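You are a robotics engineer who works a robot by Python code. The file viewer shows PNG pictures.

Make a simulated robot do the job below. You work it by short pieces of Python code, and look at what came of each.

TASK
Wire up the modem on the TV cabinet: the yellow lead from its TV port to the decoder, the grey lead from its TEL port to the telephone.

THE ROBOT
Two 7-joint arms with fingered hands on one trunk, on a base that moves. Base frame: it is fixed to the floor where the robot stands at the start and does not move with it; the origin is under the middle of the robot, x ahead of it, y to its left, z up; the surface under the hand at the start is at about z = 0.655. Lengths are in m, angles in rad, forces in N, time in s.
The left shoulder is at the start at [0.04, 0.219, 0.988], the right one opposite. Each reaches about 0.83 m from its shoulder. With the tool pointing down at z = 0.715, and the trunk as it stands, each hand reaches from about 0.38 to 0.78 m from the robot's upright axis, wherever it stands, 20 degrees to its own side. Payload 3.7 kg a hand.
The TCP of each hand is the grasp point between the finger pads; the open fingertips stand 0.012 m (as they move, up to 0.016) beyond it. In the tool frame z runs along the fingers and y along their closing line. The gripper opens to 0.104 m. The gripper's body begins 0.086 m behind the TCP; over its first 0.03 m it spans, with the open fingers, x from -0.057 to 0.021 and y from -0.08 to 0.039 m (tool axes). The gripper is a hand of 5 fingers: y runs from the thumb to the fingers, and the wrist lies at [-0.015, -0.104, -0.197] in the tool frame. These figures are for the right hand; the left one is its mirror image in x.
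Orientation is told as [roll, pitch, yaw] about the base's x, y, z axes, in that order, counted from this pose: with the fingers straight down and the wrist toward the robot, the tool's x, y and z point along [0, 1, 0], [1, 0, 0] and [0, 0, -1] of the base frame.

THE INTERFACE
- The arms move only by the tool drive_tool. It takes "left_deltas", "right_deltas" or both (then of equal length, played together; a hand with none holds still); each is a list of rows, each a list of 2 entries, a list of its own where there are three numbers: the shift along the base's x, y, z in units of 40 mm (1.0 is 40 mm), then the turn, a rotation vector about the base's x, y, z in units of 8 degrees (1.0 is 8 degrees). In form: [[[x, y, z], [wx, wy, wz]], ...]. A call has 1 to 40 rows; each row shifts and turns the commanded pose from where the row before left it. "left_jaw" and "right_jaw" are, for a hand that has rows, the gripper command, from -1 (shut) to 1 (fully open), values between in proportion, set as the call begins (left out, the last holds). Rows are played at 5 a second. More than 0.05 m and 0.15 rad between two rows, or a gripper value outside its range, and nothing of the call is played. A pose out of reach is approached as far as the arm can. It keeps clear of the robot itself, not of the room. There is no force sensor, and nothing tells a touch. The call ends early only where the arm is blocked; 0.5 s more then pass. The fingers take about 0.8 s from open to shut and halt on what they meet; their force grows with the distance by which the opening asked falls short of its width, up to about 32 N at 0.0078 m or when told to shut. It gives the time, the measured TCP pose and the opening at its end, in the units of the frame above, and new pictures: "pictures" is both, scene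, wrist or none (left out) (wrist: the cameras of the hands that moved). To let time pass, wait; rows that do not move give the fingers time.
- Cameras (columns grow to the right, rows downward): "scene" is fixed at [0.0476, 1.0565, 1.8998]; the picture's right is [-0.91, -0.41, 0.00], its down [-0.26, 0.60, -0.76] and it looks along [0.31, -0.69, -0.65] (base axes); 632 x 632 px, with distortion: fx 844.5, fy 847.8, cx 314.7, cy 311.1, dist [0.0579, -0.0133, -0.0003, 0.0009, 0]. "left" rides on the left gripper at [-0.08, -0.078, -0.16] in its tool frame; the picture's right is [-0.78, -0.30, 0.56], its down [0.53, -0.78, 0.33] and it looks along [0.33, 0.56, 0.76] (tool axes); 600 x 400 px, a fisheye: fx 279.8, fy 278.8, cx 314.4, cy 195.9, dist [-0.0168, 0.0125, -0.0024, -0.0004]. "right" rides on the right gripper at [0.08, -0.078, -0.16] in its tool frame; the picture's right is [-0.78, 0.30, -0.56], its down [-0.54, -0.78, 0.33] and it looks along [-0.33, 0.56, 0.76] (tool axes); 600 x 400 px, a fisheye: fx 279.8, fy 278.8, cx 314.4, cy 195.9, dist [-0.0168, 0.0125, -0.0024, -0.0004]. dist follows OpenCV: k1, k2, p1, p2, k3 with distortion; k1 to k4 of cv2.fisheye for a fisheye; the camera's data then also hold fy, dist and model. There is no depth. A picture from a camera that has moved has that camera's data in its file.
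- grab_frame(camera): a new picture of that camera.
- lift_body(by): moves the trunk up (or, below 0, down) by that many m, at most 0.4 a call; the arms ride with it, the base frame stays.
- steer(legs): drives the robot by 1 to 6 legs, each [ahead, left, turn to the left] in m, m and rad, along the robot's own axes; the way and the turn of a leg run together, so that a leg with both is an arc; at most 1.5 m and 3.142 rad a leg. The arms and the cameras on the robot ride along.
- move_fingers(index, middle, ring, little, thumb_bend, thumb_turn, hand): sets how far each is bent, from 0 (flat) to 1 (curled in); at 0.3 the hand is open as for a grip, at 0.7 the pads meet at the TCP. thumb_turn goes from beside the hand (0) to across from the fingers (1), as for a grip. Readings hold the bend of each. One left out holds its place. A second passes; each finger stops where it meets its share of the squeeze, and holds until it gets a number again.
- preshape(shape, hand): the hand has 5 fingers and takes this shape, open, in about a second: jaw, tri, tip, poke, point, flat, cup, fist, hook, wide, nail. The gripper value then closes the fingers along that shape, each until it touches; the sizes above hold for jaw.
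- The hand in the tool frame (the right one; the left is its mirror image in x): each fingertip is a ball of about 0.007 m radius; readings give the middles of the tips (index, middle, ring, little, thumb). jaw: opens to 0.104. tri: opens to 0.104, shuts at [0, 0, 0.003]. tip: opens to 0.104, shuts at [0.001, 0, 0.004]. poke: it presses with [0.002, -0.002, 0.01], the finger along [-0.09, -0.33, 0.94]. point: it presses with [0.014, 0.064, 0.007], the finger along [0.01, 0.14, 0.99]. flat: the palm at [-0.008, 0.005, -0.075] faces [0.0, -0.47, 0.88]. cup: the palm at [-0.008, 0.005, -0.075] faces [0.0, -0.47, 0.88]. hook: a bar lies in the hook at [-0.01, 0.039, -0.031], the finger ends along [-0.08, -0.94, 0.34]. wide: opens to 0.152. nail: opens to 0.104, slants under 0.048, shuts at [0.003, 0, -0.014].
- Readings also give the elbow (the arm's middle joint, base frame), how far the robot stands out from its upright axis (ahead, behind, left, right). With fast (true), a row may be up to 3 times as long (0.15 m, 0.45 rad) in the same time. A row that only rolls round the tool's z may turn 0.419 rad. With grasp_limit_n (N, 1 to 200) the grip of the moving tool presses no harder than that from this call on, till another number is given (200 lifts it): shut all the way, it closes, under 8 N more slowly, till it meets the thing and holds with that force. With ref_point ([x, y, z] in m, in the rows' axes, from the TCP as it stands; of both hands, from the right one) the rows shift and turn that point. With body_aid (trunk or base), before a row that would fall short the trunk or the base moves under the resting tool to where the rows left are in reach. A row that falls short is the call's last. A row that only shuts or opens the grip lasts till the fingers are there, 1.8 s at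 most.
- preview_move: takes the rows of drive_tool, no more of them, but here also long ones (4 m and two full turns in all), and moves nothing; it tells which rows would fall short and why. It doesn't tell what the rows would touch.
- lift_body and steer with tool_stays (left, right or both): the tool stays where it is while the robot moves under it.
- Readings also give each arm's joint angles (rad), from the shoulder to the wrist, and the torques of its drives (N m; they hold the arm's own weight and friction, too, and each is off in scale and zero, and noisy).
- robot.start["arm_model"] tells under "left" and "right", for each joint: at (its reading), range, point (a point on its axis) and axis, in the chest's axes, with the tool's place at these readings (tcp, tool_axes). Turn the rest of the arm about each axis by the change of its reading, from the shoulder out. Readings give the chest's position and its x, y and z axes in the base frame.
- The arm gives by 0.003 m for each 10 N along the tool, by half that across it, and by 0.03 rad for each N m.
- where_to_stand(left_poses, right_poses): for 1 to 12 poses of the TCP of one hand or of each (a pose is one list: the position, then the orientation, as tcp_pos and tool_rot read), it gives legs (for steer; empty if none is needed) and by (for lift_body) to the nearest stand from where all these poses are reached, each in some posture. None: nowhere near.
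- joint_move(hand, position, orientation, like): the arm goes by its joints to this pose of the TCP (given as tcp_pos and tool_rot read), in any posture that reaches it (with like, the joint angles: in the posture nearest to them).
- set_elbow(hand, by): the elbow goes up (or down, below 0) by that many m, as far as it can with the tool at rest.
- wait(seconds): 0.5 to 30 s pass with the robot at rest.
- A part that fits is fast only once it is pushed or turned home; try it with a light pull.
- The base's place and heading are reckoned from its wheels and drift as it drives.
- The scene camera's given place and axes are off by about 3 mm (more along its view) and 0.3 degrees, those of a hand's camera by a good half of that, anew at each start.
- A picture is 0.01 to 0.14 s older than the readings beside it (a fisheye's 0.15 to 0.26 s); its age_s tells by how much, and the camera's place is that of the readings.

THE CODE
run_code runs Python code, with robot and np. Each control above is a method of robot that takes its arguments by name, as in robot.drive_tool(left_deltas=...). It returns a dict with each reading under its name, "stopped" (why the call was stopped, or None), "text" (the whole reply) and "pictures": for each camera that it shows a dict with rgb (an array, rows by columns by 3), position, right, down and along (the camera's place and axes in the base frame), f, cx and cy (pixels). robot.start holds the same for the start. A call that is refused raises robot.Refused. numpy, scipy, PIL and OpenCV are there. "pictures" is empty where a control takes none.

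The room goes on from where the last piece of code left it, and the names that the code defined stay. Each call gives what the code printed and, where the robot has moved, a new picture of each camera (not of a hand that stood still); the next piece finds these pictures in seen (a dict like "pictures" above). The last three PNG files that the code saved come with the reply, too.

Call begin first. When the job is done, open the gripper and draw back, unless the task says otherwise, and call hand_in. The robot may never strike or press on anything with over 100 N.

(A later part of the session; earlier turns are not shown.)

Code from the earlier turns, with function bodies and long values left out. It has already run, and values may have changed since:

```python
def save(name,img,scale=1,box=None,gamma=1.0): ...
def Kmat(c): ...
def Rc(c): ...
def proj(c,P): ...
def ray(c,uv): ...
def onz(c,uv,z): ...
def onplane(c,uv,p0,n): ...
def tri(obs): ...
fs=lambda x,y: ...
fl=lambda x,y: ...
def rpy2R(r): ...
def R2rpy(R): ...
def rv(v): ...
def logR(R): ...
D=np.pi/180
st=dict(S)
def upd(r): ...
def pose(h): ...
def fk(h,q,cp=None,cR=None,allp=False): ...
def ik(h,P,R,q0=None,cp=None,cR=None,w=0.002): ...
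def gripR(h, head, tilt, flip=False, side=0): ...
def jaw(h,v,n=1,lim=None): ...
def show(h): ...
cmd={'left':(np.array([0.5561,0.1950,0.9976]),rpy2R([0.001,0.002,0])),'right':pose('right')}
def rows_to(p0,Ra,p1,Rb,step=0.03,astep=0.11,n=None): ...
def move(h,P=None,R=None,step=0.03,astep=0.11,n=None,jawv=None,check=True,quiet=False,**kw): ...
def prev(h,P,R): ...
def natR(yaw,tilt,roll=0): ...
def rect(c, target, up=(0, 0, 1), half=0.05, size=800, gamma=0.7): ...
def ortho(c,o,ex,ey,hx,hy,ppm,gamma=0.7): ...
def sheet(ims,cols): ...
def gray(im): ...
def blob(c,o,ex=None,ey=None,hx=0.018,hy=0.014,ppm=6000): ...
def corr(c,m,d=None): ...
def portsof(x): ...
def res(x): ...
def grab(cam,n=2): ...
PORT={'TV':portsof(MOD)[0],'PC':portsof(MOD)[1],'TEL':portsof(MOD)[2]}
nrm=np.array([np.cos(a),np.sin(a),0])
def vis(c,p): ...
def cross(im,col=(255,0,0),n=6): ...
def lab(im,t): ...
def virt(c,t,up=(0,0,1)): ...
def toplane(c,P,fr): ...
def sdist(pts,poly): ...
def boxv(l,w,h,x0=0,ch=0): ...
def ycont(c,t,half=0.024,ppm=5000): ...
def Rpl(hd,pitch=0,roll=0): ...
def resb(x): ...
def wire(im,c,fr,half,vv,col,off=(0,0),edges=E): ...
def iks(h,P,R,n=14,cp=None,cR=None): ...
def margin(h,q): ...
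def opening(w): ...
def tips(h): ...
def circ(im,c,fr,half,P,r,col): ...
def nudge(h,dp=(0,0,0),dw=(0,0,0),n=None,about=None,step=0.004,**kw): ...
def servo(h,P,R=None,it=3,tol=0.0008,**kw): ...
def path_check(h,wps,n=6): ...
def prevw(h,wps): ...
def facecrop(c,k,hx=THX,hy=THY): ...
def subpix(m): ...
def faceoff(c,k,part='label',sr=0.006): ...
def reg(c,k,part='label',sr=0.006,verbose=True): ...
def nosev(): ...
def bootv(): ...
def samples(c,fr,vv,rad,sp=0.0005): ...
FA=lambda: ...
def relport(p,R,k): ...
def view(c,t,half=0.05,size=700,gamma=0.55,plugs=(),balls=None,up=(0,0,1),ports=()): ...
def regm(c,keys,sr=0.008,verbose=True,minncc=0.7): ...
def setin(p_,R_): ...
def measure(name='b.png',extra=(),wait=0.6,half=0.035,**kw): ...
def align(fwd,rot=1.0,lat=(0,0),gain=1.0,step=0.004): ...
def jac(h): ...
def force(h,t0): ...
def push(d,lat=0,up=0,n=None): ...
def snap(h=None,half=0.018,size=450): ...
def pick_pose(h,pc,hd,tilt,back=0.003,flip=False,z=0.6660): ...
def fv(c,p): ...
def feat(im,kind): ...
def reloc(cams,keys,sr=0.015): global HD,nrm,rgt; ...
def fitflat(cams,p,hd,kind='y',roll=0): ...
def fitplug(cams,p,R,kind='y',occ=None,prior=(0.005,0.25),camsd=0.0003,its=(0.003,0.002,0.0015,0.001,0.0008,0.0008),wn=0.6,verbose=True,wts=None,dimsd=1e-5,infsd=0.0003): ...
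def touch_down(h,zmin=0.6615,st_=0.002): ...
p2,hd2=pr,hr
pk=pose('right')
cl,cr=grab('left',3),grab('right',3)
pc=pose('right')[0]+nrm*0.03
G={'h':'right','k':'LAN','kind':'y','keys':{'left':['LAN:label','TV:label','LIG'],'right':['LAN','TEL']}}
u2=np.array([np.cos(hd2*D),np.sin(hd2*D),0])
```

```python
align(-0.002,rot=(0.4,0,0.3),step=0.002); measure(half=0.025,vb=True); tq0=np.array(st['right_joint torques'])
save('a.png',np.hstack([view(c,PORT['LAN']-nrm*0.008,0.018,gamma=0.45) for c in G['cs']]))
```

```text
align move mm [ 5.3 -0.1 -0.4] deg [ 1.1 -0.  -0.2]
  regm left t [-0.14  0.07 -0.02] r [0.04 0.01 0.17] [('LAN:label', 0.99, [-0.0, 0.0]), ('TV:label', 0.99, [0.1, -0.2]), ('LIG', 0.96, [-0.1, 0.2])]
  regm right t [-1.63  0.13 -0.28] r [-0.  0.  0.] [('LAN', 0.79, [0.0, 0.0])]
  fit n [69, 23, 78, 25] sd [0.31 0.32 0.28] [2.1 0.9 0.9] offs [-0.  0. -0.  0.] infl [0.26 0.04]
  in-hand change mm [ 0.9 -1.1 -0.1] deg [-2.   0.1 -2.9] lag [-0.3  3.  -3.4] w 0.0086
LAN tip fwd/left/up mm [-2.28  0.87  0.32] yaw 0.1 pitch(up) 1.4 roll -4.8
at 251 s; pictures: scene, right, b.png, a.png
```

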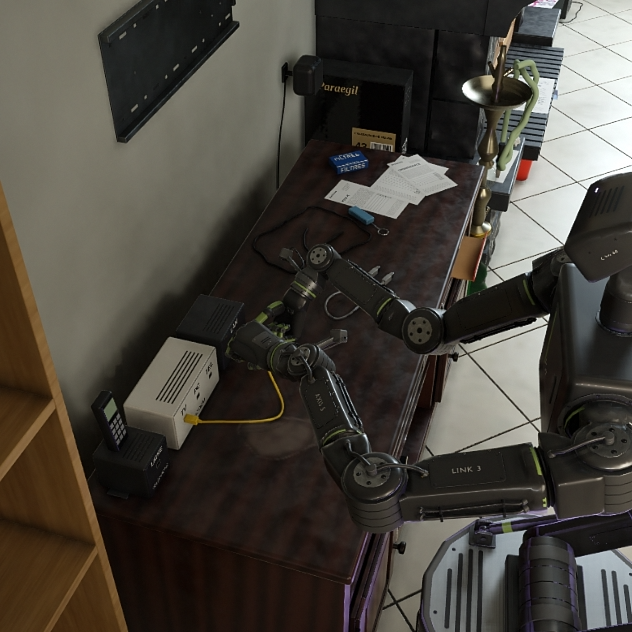

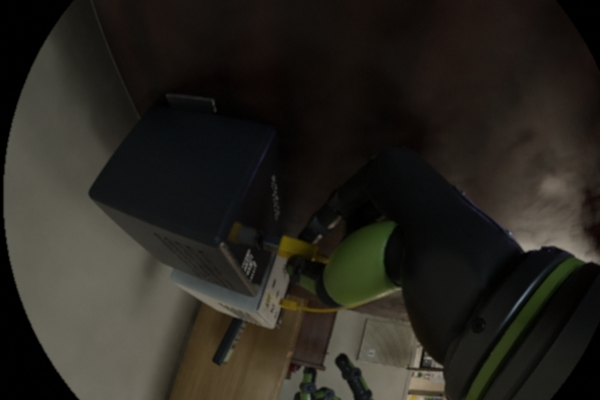

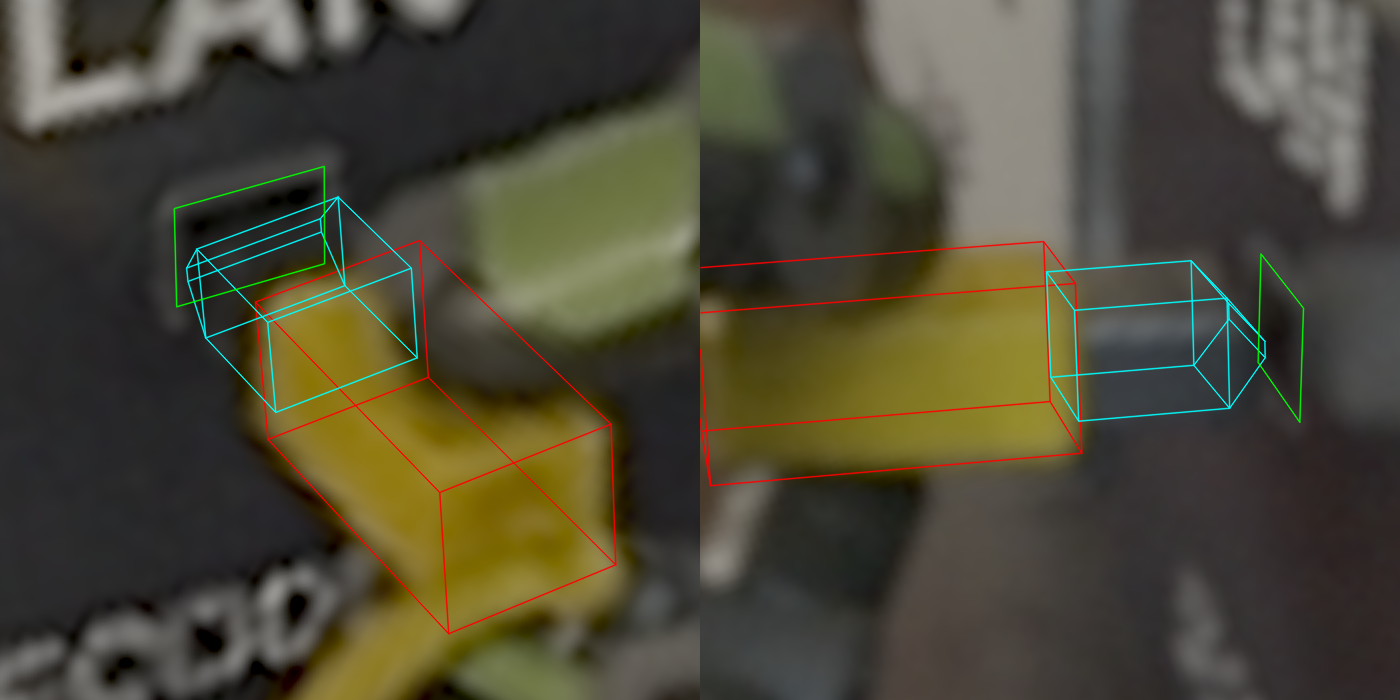

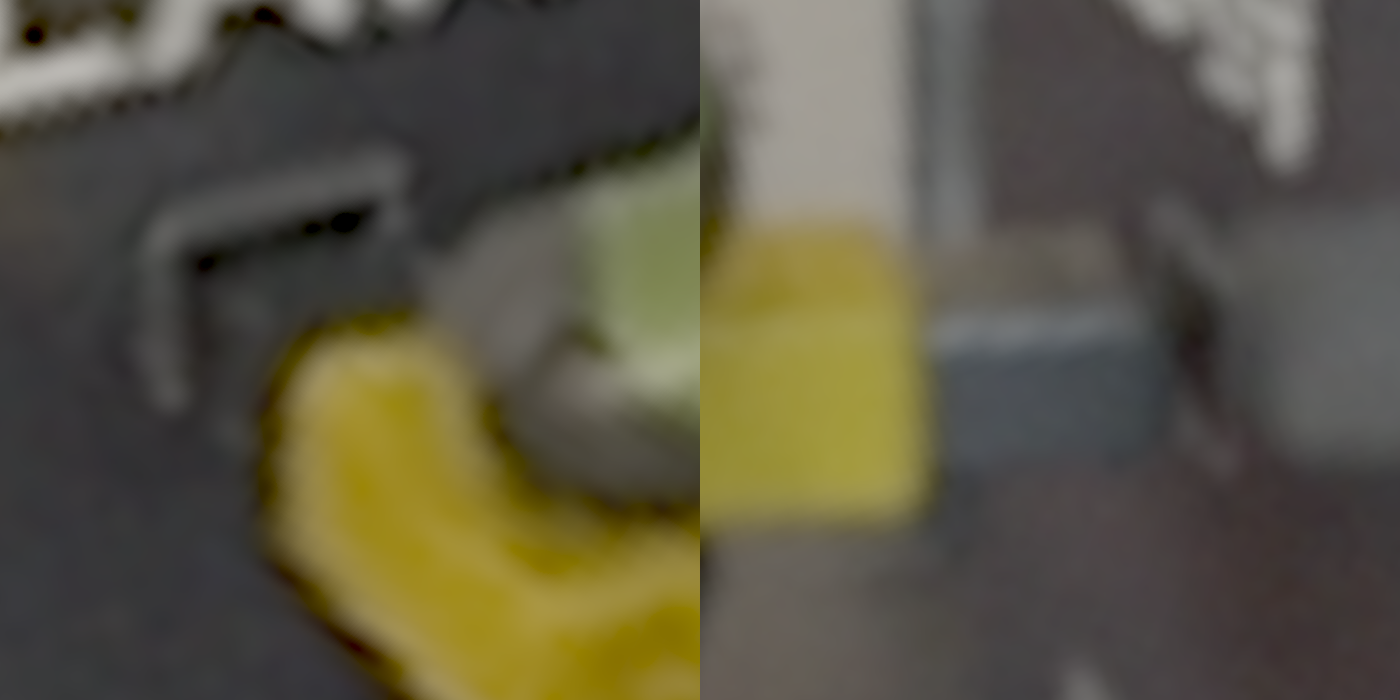

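```python
def snap2(half=0.02,size=450,gamma=0.45):
    out=[]
    for i,h in enumerate(['left','right']):
        c=grab(h,2); c['position']=c['position']+G['cs'][i]['shift']; out.append(view(c,PORT[G['k']]-nrm*0.01,half,size,gamma))
    return np.vstack(out)
ims=[]
push(0.003,-0.0006,0); ims.append(snap2()); push(0.003); ims.append(snap2()); push(0.002); ims.append(snap2())
save('a.png',np.hstack(ims))
```

```text
push 0.003 pos [-30.7  -5.9   0.3] lag [ 0.8  1.7 -1.7] F [-1.5 -1.4  0.5] w 0.0086
  push 0.003 pos [-28.8  -5.9  -0.3] lag [-0.3  1.7 -2.3] F [ 2.3 -1.5 -0.1] w 0.0087
  push 0.002 pos [-27.9  -5.2   0.1] lag [-1.4  2.4 -1.9] F [ 4.6 -1.   1. ] w 0.0068
at 254 s; pictures: scene, right, a.png
```

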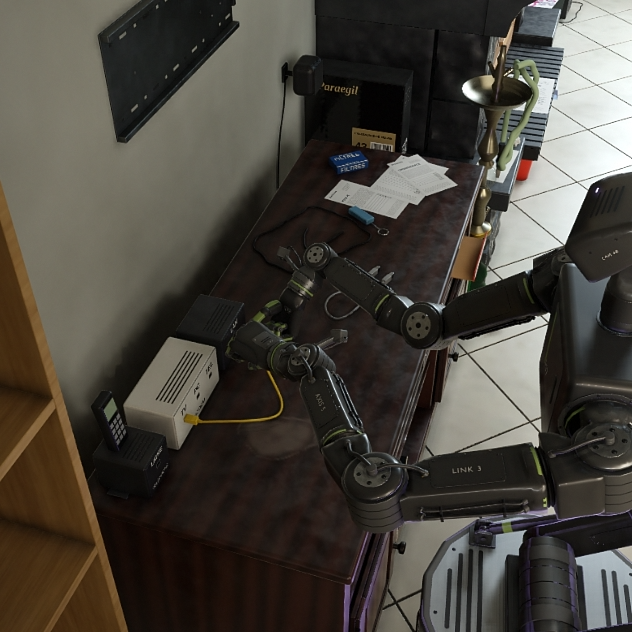

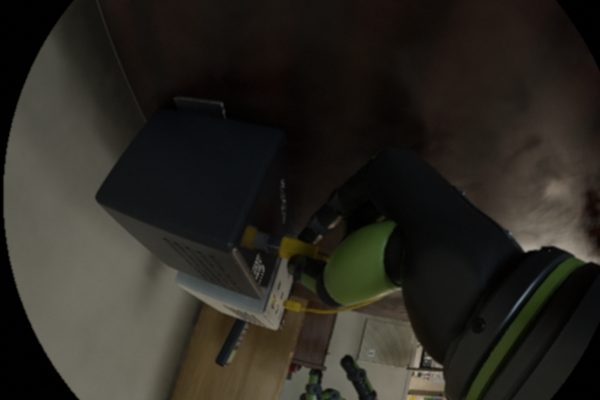

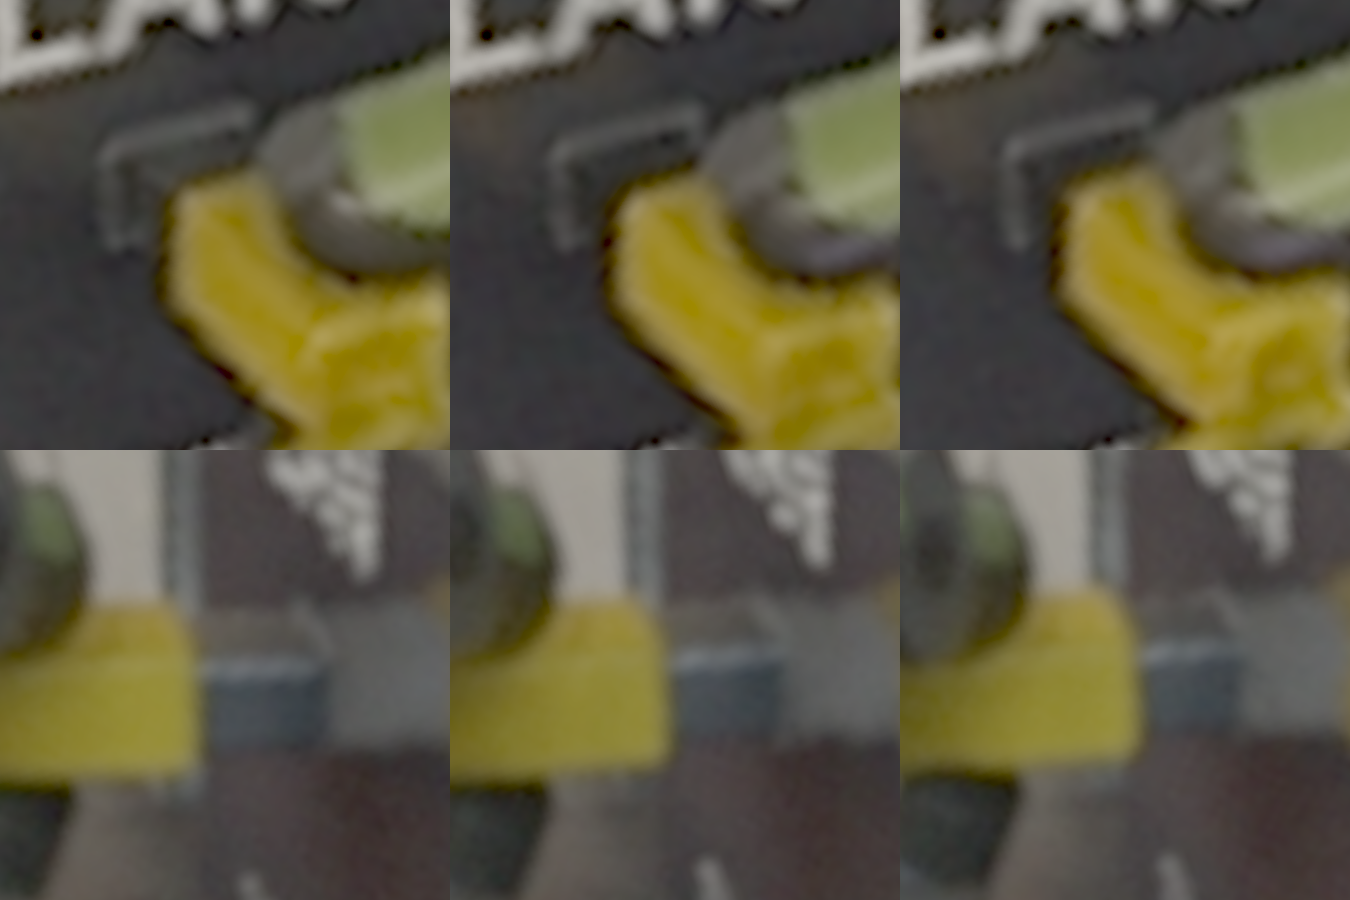

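```python
jaw('right',-1,2,lim=200)
ims=[]
for i in range(4):
    push(0.002,0,0.0003); ims.append(snap2(size=380))
save('a.png',np.hstack(ims))
```

```text
push 0.002 pos [-24.4  -5.5  -1.1] lag [ 0.1  2.1 -3.4] F [ 4.3 -1.1  0.4] w 0.0063
  push 0.002 pos [-25.   -4.6  -0.7] lag [-2.5  3.  -3.3] F [ 6.9 -0.3  0.8] w 0.0063
  push 0.002 pos [-21.7  -4.3   1. ] lag [-1.2  3.3 -1.9] F [8.4 0.1 1.2] w 0.0063
  push 0.002 pos [-21.7  -5.8  -1. ] lag [-3.2  1.8 -4.2] F [11.2 -0.3  1. ] w 0.0064
at 258 s; pictures: scene, right, a.png
```

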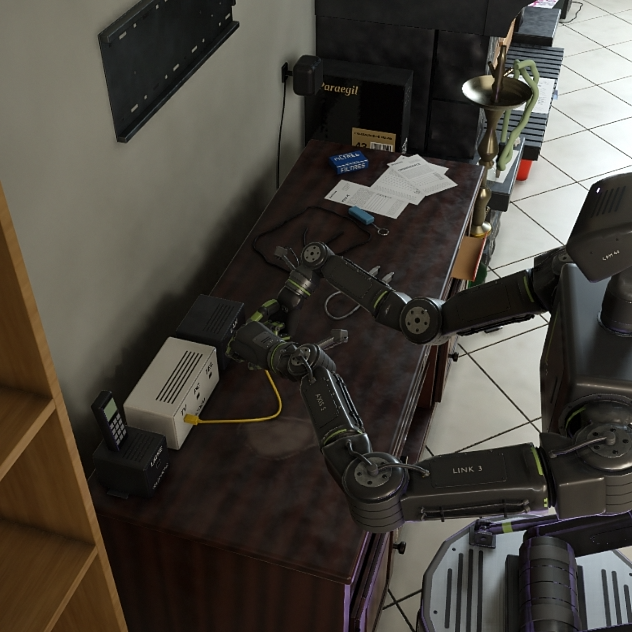

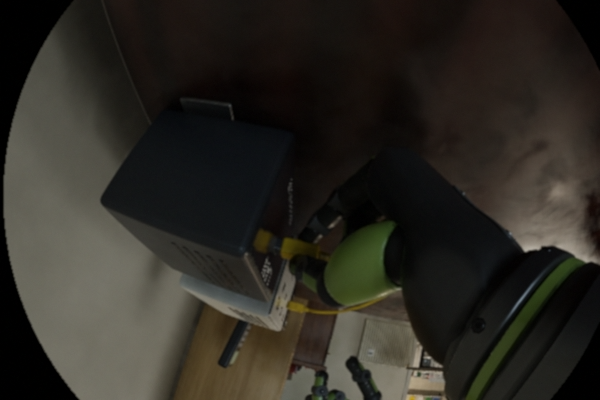

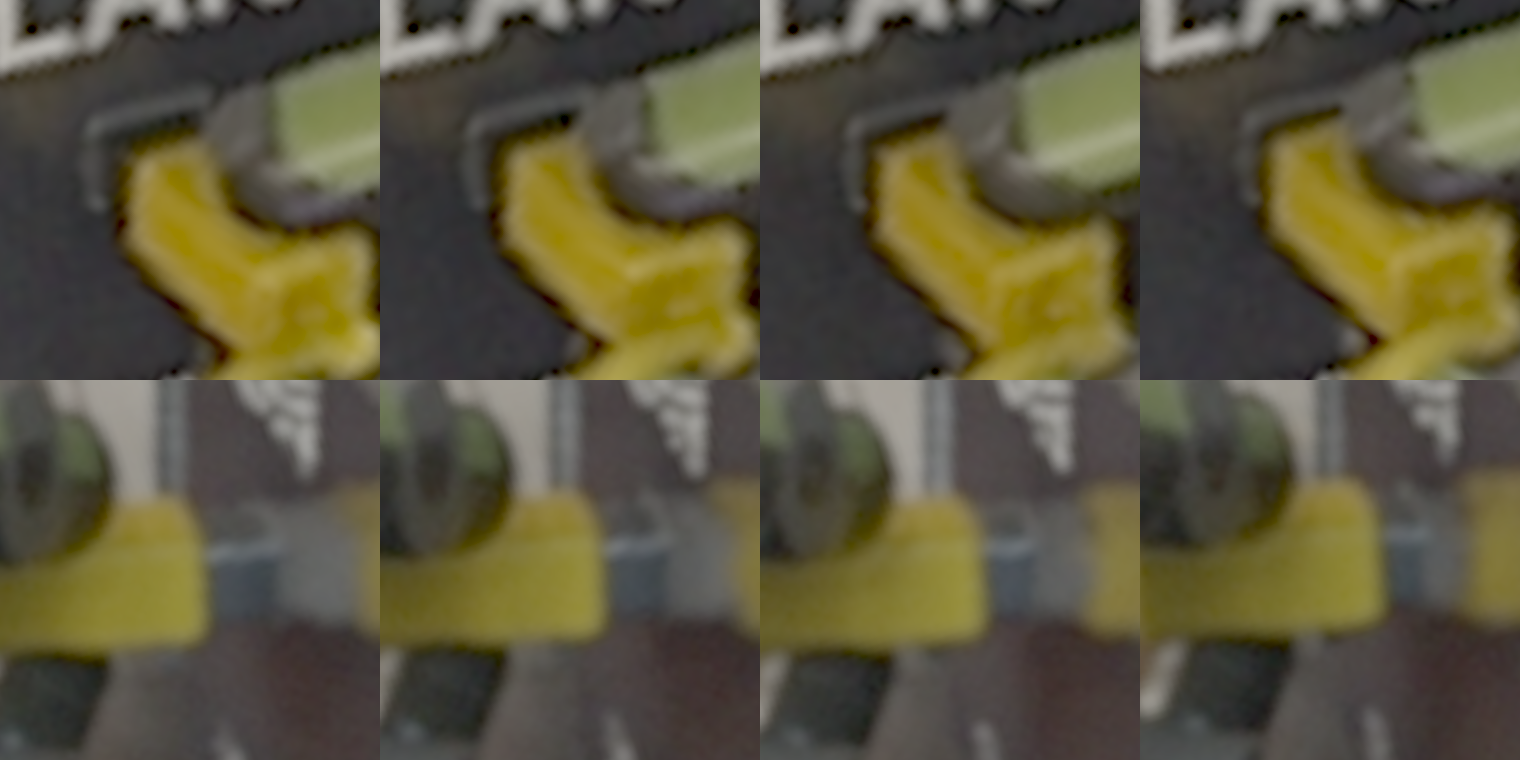

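```python
ims=[]
for i in range(4):
    push(0.002); ims.append(snap2(size=380))
save('a.png',np.hstack(ims))
```

```text
push 0.002 pos [-19.4  -6.1  -0.1] lag [-3.   1.5 -3.3] F [ 8.6 -0.9  1.2] w 0.0065
  push 0.002 pos [-17.9  -6.    0.7] lag [-3.4  1.6 -2.5] F [13.2 -0.8  0.3] w 0.0065
  push 0.002 pos [-17.4  -5.5   0.5] lag [-4.9  2.1 -2.7] F [16.5 -0.6 -0.5] w 0.0063
  push 0.002 pos [-14.4  -5.2  -0.1] lag [-3.9  2.4 -3.3] F [15.9 -0.2  0.1] w 0.0061
at 260 s; pictures: scene, right, a.png
```

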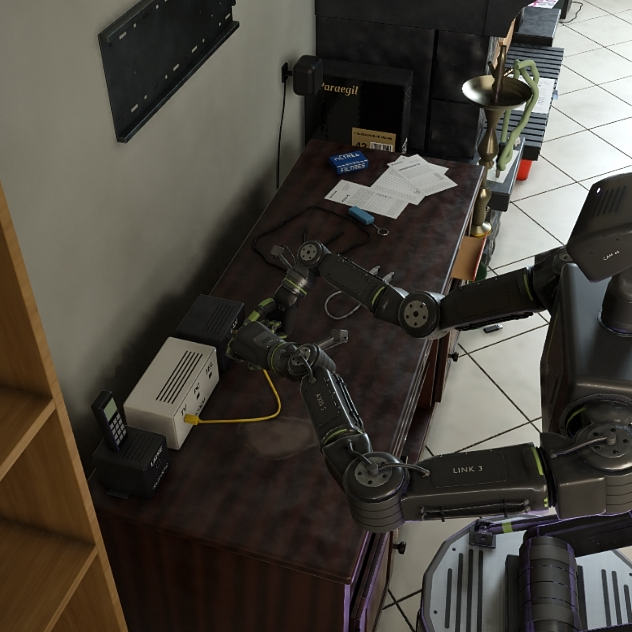

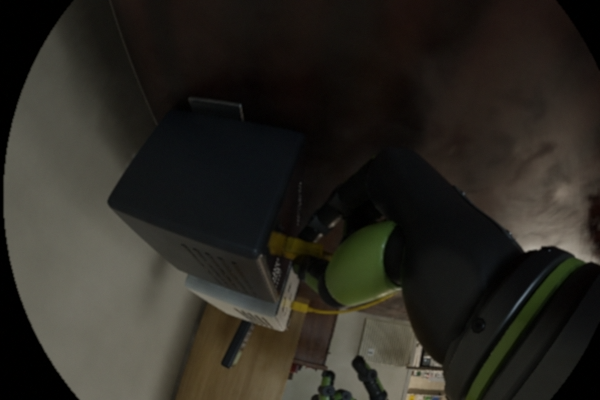

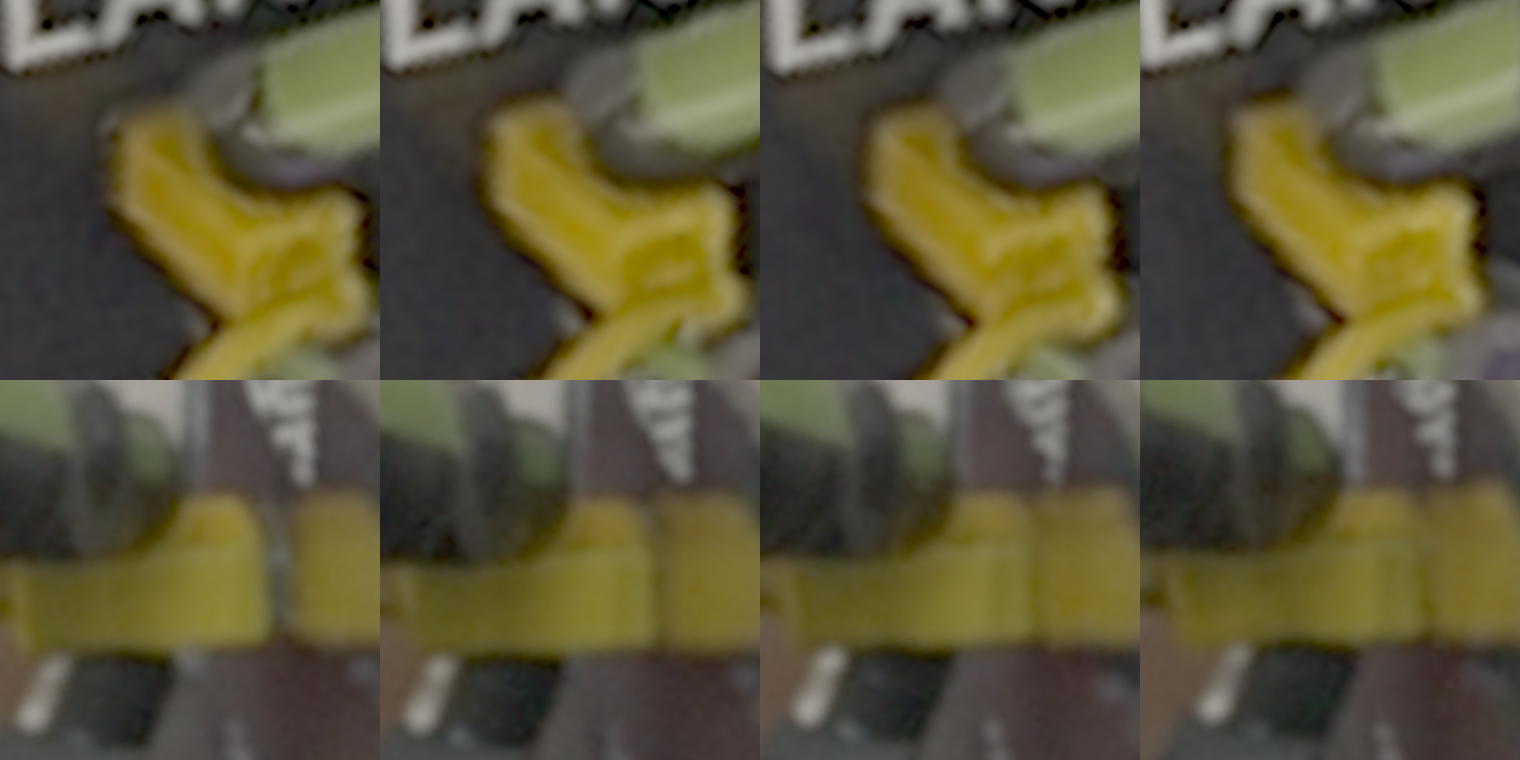

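```python
ims=[]
push(-0.006); ims.append(snap2(size=380))
push(-0.003); ims.append(snap2(size=380))
push(-0.002); ims.append(snap2(size=380))
push(0.009); ims.append(snap2(size=380)); push(-0.004)
save('a.png',np.hstack(ims))
```

```text
push -0.006 pos [-15.7  -5.3  -0.8] lag [ 0.8  2.3 -4. ] F [ 2.3 -0.7  0.8] w 0.0059
  push -0.003 pos [-19.2  -4.1   0.6] lag [ 0.3  3.5 -2.6] F [ 1.2 -1.   3.2] w 0.0071
  push -0.002 pos [-17.6  -5.3   0.8] lag [ 3.8  2.3 -2.4] F [-6.6 -1.6  2.5] w 0.0064
  push 0.009 pos [-13.9  -6.3   0.5] lag [-1.4  1.3 -2.7] F [5.8 0.6 1. ] w 0.0059
  push -0.004 pos [-15.9  -6.1   0.5] lag [ 0.6  1.5 -2.7] F [-2.   0.7  3.4] w 0.0058
at 267 s; pictures: scene, a.png
```

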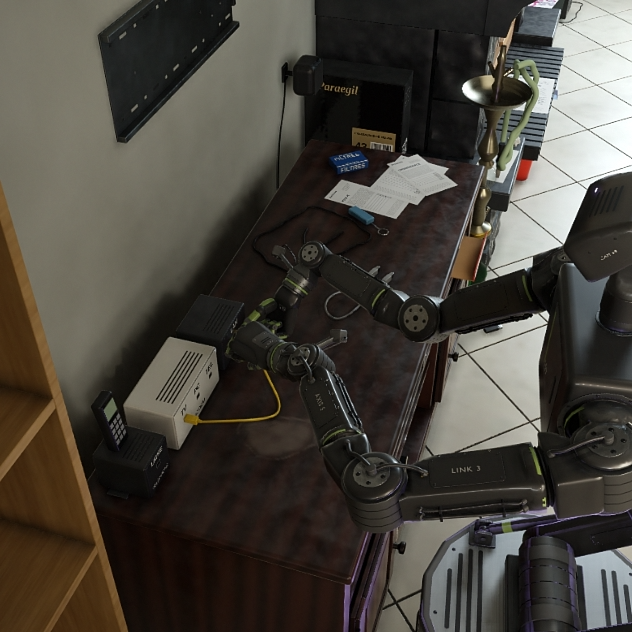

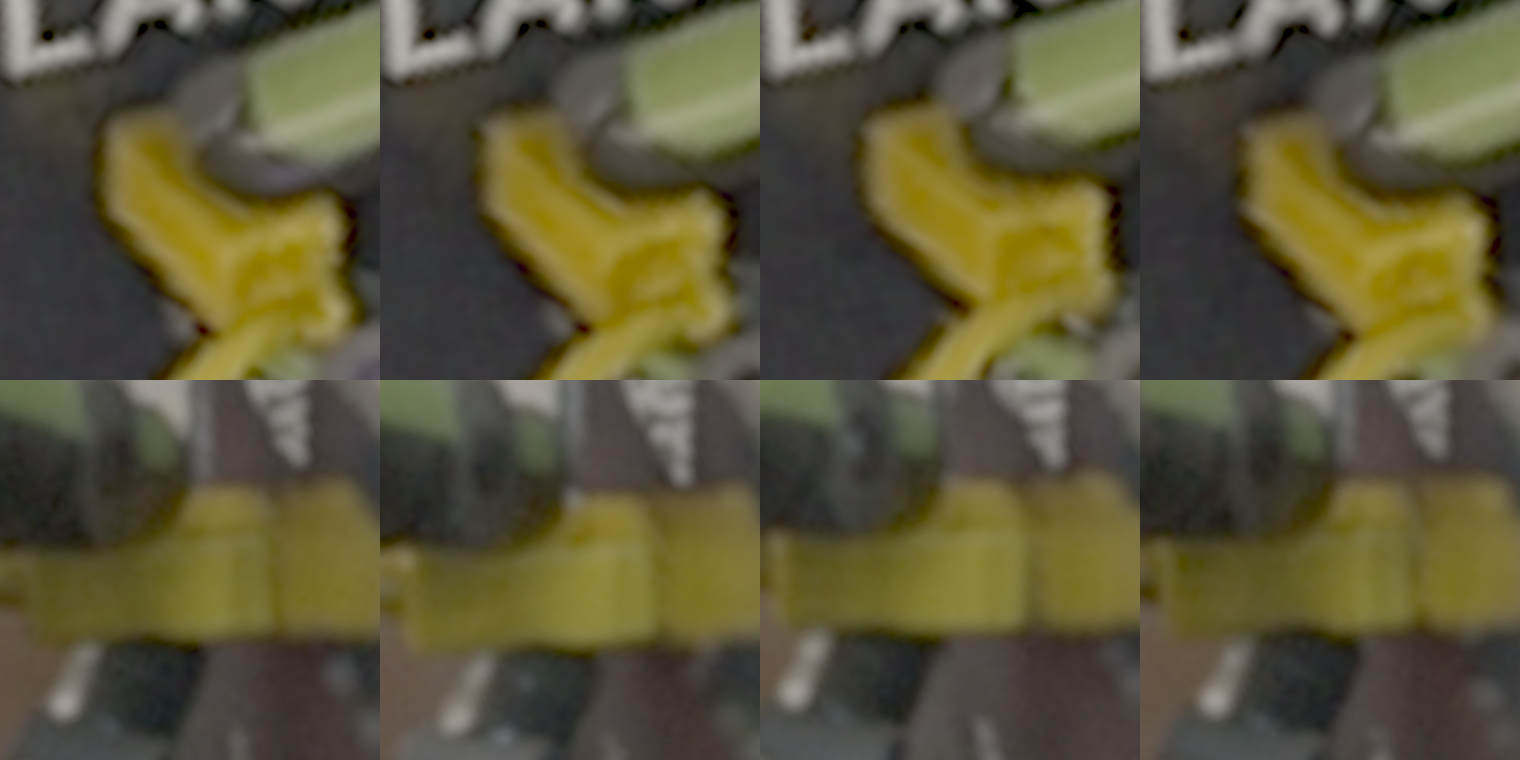

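```python
def release(h):
    jaw(h,opening(0.026),5); upd(robot.wait(seconds=0.5))
    zt=cmd[h][1][:,2].copy(); zt[2]=0; zt/=np.linalg.norm(zt)
    nudge(h,-zt*0.035,step=0.005); print(pose(h)[0]-cmd[h][0])
    nudge(h,-zt*0.01-nrm*0.02+[0,0,0.06],step=0.015)
release('right')
upd(robot.wait(seconds=0.5)); cl=grab('left',3); save('a.png',view(cl,PORT['LAN']-nrm*0.012,0.035))
move('left',(0.56,0.16,0.84),natR(0,28))
wps=[((0.62,-0.20,0.82),gripR('right',25,25,side=50)),((0.60,-0.36,0.80),natR(-20,15)),((0.57,-0.47,0.76),natR(-15,15))]
path_check('right',wps,2); prevw('right',wps)
```

```text
[ 0.0016  0.002  -0.0039]
left at [0.5618 0.1602 0.841 ] err mm [1.8 0.2 1. ] deg [-0.05  0.04 -0.31] q [ 1.43  0.55 -1.47  1.89  0.41 -1.16  1.29] elb [0.2231, 0.4263, 0.949]
0.0 [ 1.12  1.05 -1.01  1.34  1.75 -1.19  2.13] [ 0.32 -0.43  0.92] [ 0.59 -0.31  0.95]
0.0 [ 1.45  1.16 -1.32  1.51  1.63 -1.33  2.03] [ 0.31 -0.45  0.97] [ 0.56 -0.3   1.01]
0.0 [ 1.47  1.26 -1.36  1.71  1.19 -1.38  1.63] [ 0.28 -0.47  0.98] [ 0.52 -0.3   1.01]
0.0 [ 0.89  1.46 -0.92  1.96  0.65 -1.19  1.25] [ 0.22 -0.5   0.97] [ 0.45 -0.32  0.96]
0.0 [ 0.53  1.66 -0.74  1.92  0.69 -0.88  1.28] [ 0.18 -0.52  1.01] [ 0.44 -0.38  0.94]
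0.0 [ 0.66  1.77 -1.02  1.83  0.7  -0.59  1.25] [ 0.16 -0.52  1.03] [ 0.42 -0.45  0.92]
22 every row is in reach
right fingertips at the last pose, as now bent (base frame): [[0.592, -0.473, 0.761], [0.553, -0.472, 0.804], [0.543, -0.486, 0.81], [0.538, -0.497, 0.817], [0.552, -0.463, 0.751]]
at 276 s; pictures: scene, right, left, a.png
```

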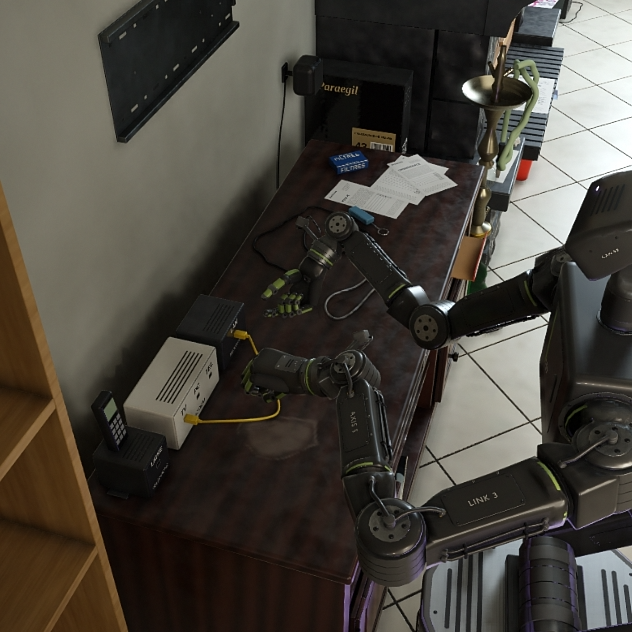

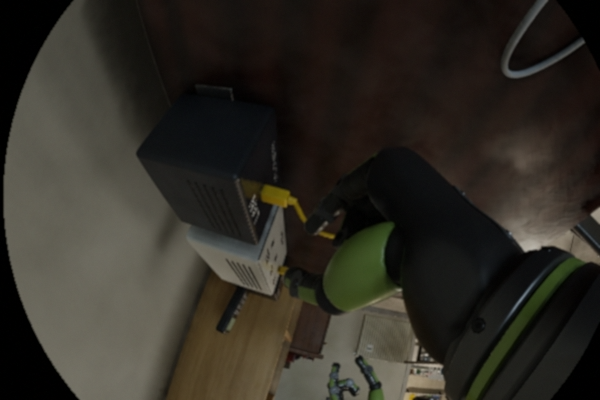

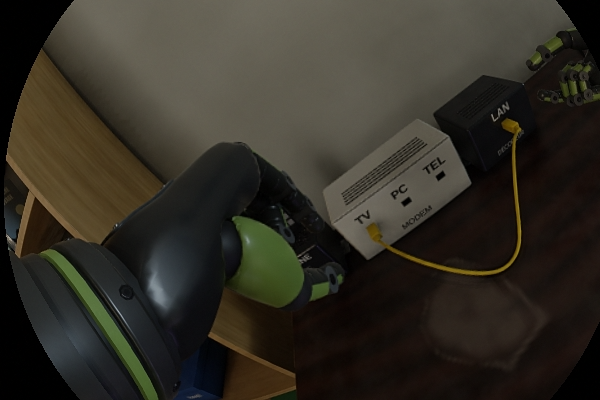

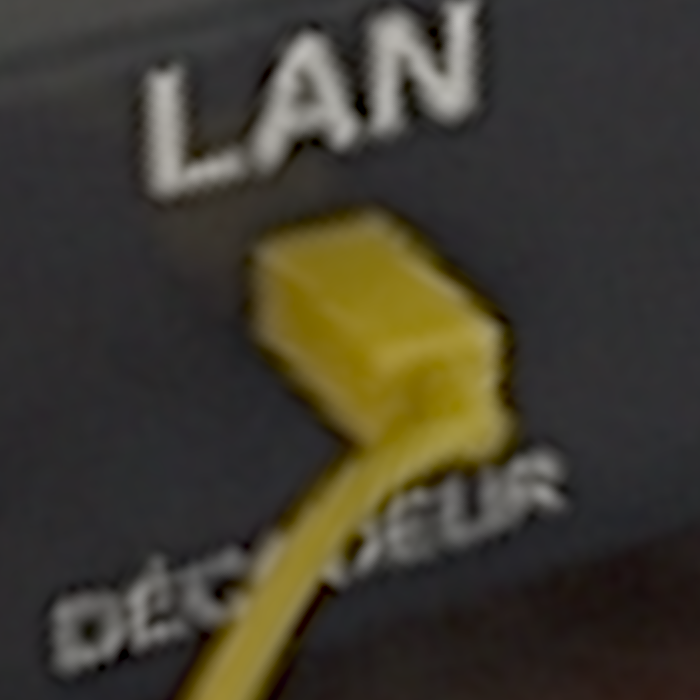

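```python
GV=[]
for P,R in wps: move('right',P,R)
upd(robot.wait(seconds=0.6)); GV.append(grab('right',4))
move('right',(0.575,-0.50,0.71),natR(-12,42)); upd(robot.wait(seconds=0.6)); GV.append(grab('right',4))
g0=np.array([0.545,-0.445,0.66])
save('a.png',np.hstack([view(c,g0,0.05,gamma=0.7) for c in GV]))
save('b.png',np.hstack([ortho(c,(0.57,-0.37,0.66),(0,-1,0),(-1,0,0),0.14,0.10,2500) for c in GV]))
```

```text
right at [ 0.621  -0.2007  0.8183] err mm [ 1.  -0.7 -1.7] deg [0.24 0.21 0.13] q [ 0.82  0.65 -0.05  1.51  0.91 -1.98  1.83] elb [0.3363, -0.3488, 0.8249]
right at [ 0.6014 -0.3587  0.7977] err mm [ 1.4  1.3 -2.3] deg [ 0.05 -0.03 -0.21] q [ 0.53  1.39 -0.49  1.96  0.62 -1.26  1.18] elb [0.2201, -0.5, 0.9347]
right at [ 0.5699 -0.4678  0.7597] err mm [-0.1  2.2 -0.3] deg [-0.03  0.11 -0.2 ] q [ 0.34  1.83 -0.77  1.84  0.67 -0.56  1.38] elb [0.1655, -0.5135, 1.0535]
right at [ 0.5747 -0.4985  0.709 ] err mm [-0.3  1.5 -1. ] deg [ 0.22  0.42 -0.09] q [ 0.66  1.68 -1.46  1.75 -0.77 -0.77  2.57] elb [0.1709, -0.5217, 0.9972]
at 286 s; pictures: scene, right, a.png, b.png
```

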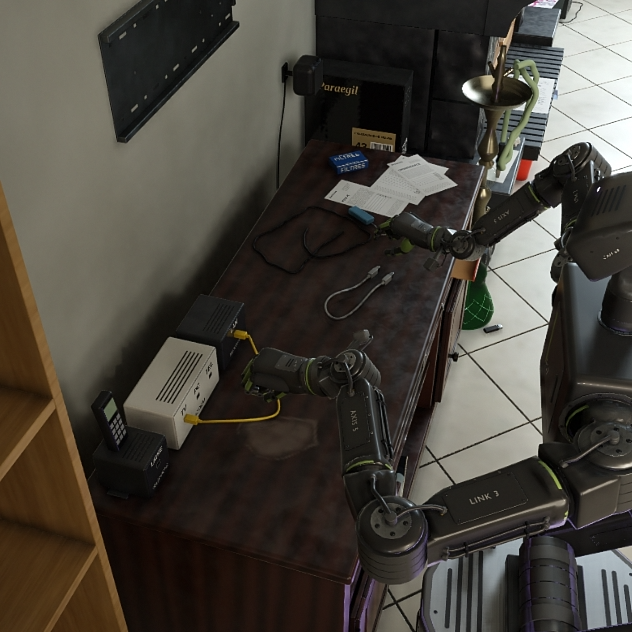

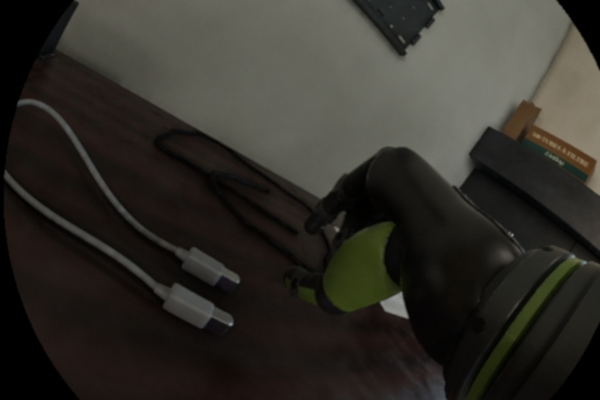

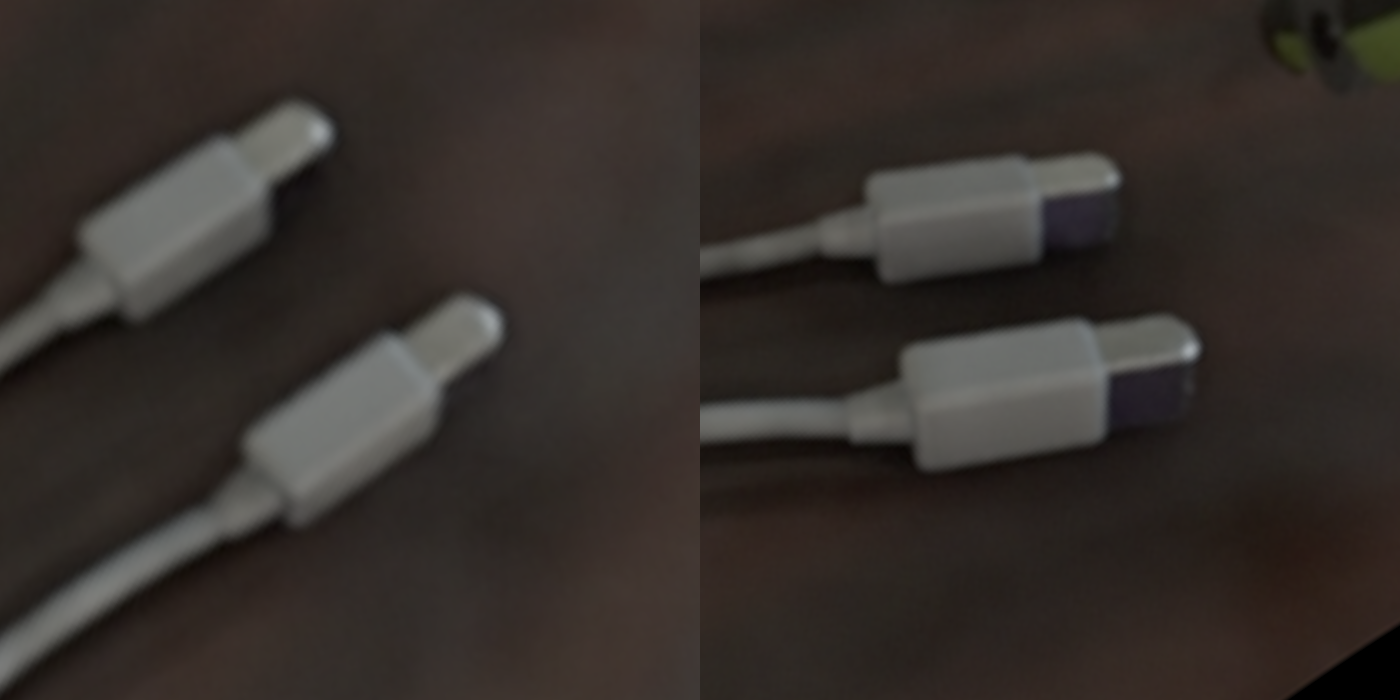

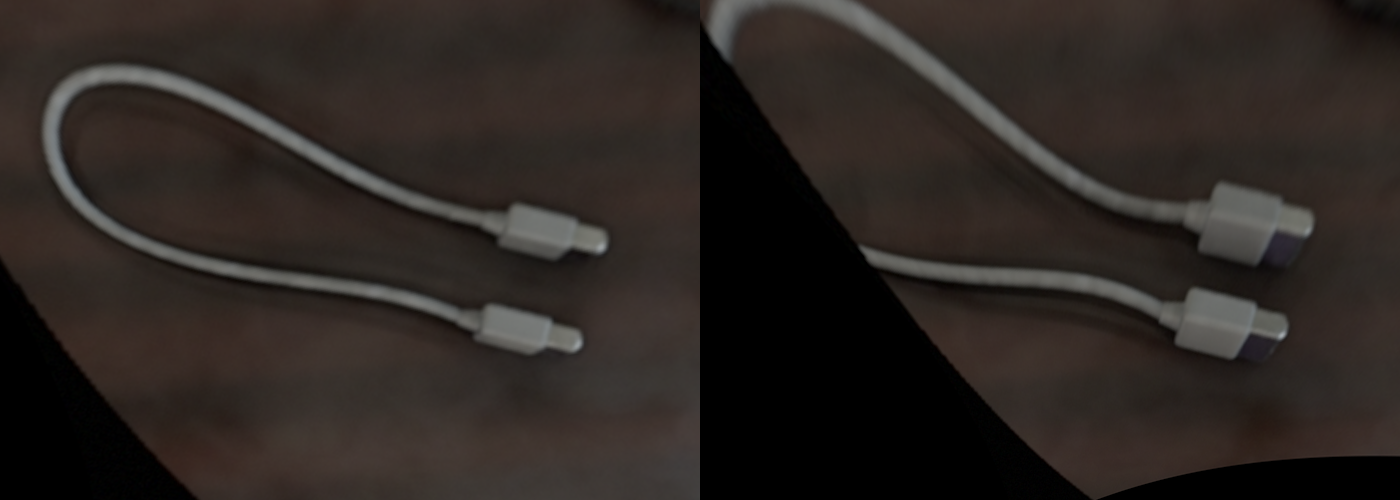

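```python
gA,hA,RA=fitflat(GV,(0.538,-0.436,0.66),-99,kind='g'); gB,hB,RB_=fitflat(GV,(0.576,-0.445,0.66),-99,kind='g'); print(gA,hA,gB,hB)
save('a.png',np.hstack([view(c,(gA+gB)/2,0.05,plugs=[(gA,RA),(gB,RB_)]) for c in GV]))
move('right',(0.56,-0.44,0.80),natR(-12,25)); move('right',(0.53,-0.20,0.88),natR(15,20))
s1=grab('scene',3); print('vase',onz(s1,(477,325),0),'small',onz(s1,(492,329),0),'orange',[onz(s1,(465,280),z) for z in (0,0.3,0.6)])
save('b.png',s1['rgb'],4,(400,150,560,400),0.7)
for (bx,by,turn) in [(0.02,-0.25,-20),(0.02,-0.22,-15),(0.02,-0.3,-10)]:
    cR=rv([0,0,turn*D]); cp=np.array([bx,by,0.9865]); q=np.array([1.1,0.3,-1.1,1.5,0.2,-1.2,1.0]); print(bx,by,turn)
    for P,R in [pick_pose('left',gA,hA,28)]:
        q,e=ik('left',P,R,q,cp,cR); print('   ',round(e,4),np.round(q,2),np.round(fk('left',q,cp,cR,True)[2][3],2))
```

```text
fit n [94, 34, 96, 46] sd [0.81 0.75 0.2 ] [0.2 0.2 0.4] offs [ 0.1 -0.5 -0.2  0.7] infl [-0.06  0.02]
  fit n [95, 32, 96, 53] sd [0.89 0.76 0.2 ] [0.2 0.2 0.5] offs [-0.1 -0.5 -0.1  0.9] infl [0.04 0.03]
[ 0.5384 -0.4346  0.6607] -103.97728533453858 [ 0.5773 -0.4444  0.6607] -104.04439872075011
right at [ 0.5607 -0.4373  0.7995] err mm [ 0.7  2.7 -0.5] deg [-0.02  0.14 -0.11] q [ 0.54  1.9  -0.95  2.04  0.29 -0.61  1.69] elb [0.1392, -0.5174, 1.0643]
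right at [ 0.5288 -0.1997  0.8778] err mm [-1.2  0.3 -2.2] deg [-0.29  0.46 -0.16] q [-0.2   1.87  0.23  2.31  0.87 -0.82  1.24] elb [0.2068, -0.4951, 1.082]
vase [ 0.4155 -1.1245  0.    ] small [ 0.3641 -1.1252 -0.    ] orange [array([ 0.5212, -1.3437,  0.    ]), array([ 0.4464, -0.9647,  0.3   ]), array([ 0.3716, -0.5857,  0.6   ])]
0.02 -0.25 -20
    0.0 [ 0.85  0.45 -1.09  1.66  0.5  -1.06  1.37] [ 0.39 -0.02  0.8 ]
0.02 -0.22 -15
    0.0 [ 0.96  0.27 -1.21  1.49  0.52 -1.01  1.37] [ 0.38 -0.02  0.81]
0.02 -0.3 -10
    0.0 [ 0.91  0.38 -1.16  1.61  0.6  -0.99  1.25] [ 0.35 -0.03  0.81]
at 289 s; pictures: scene, right, a.png, b.png
```

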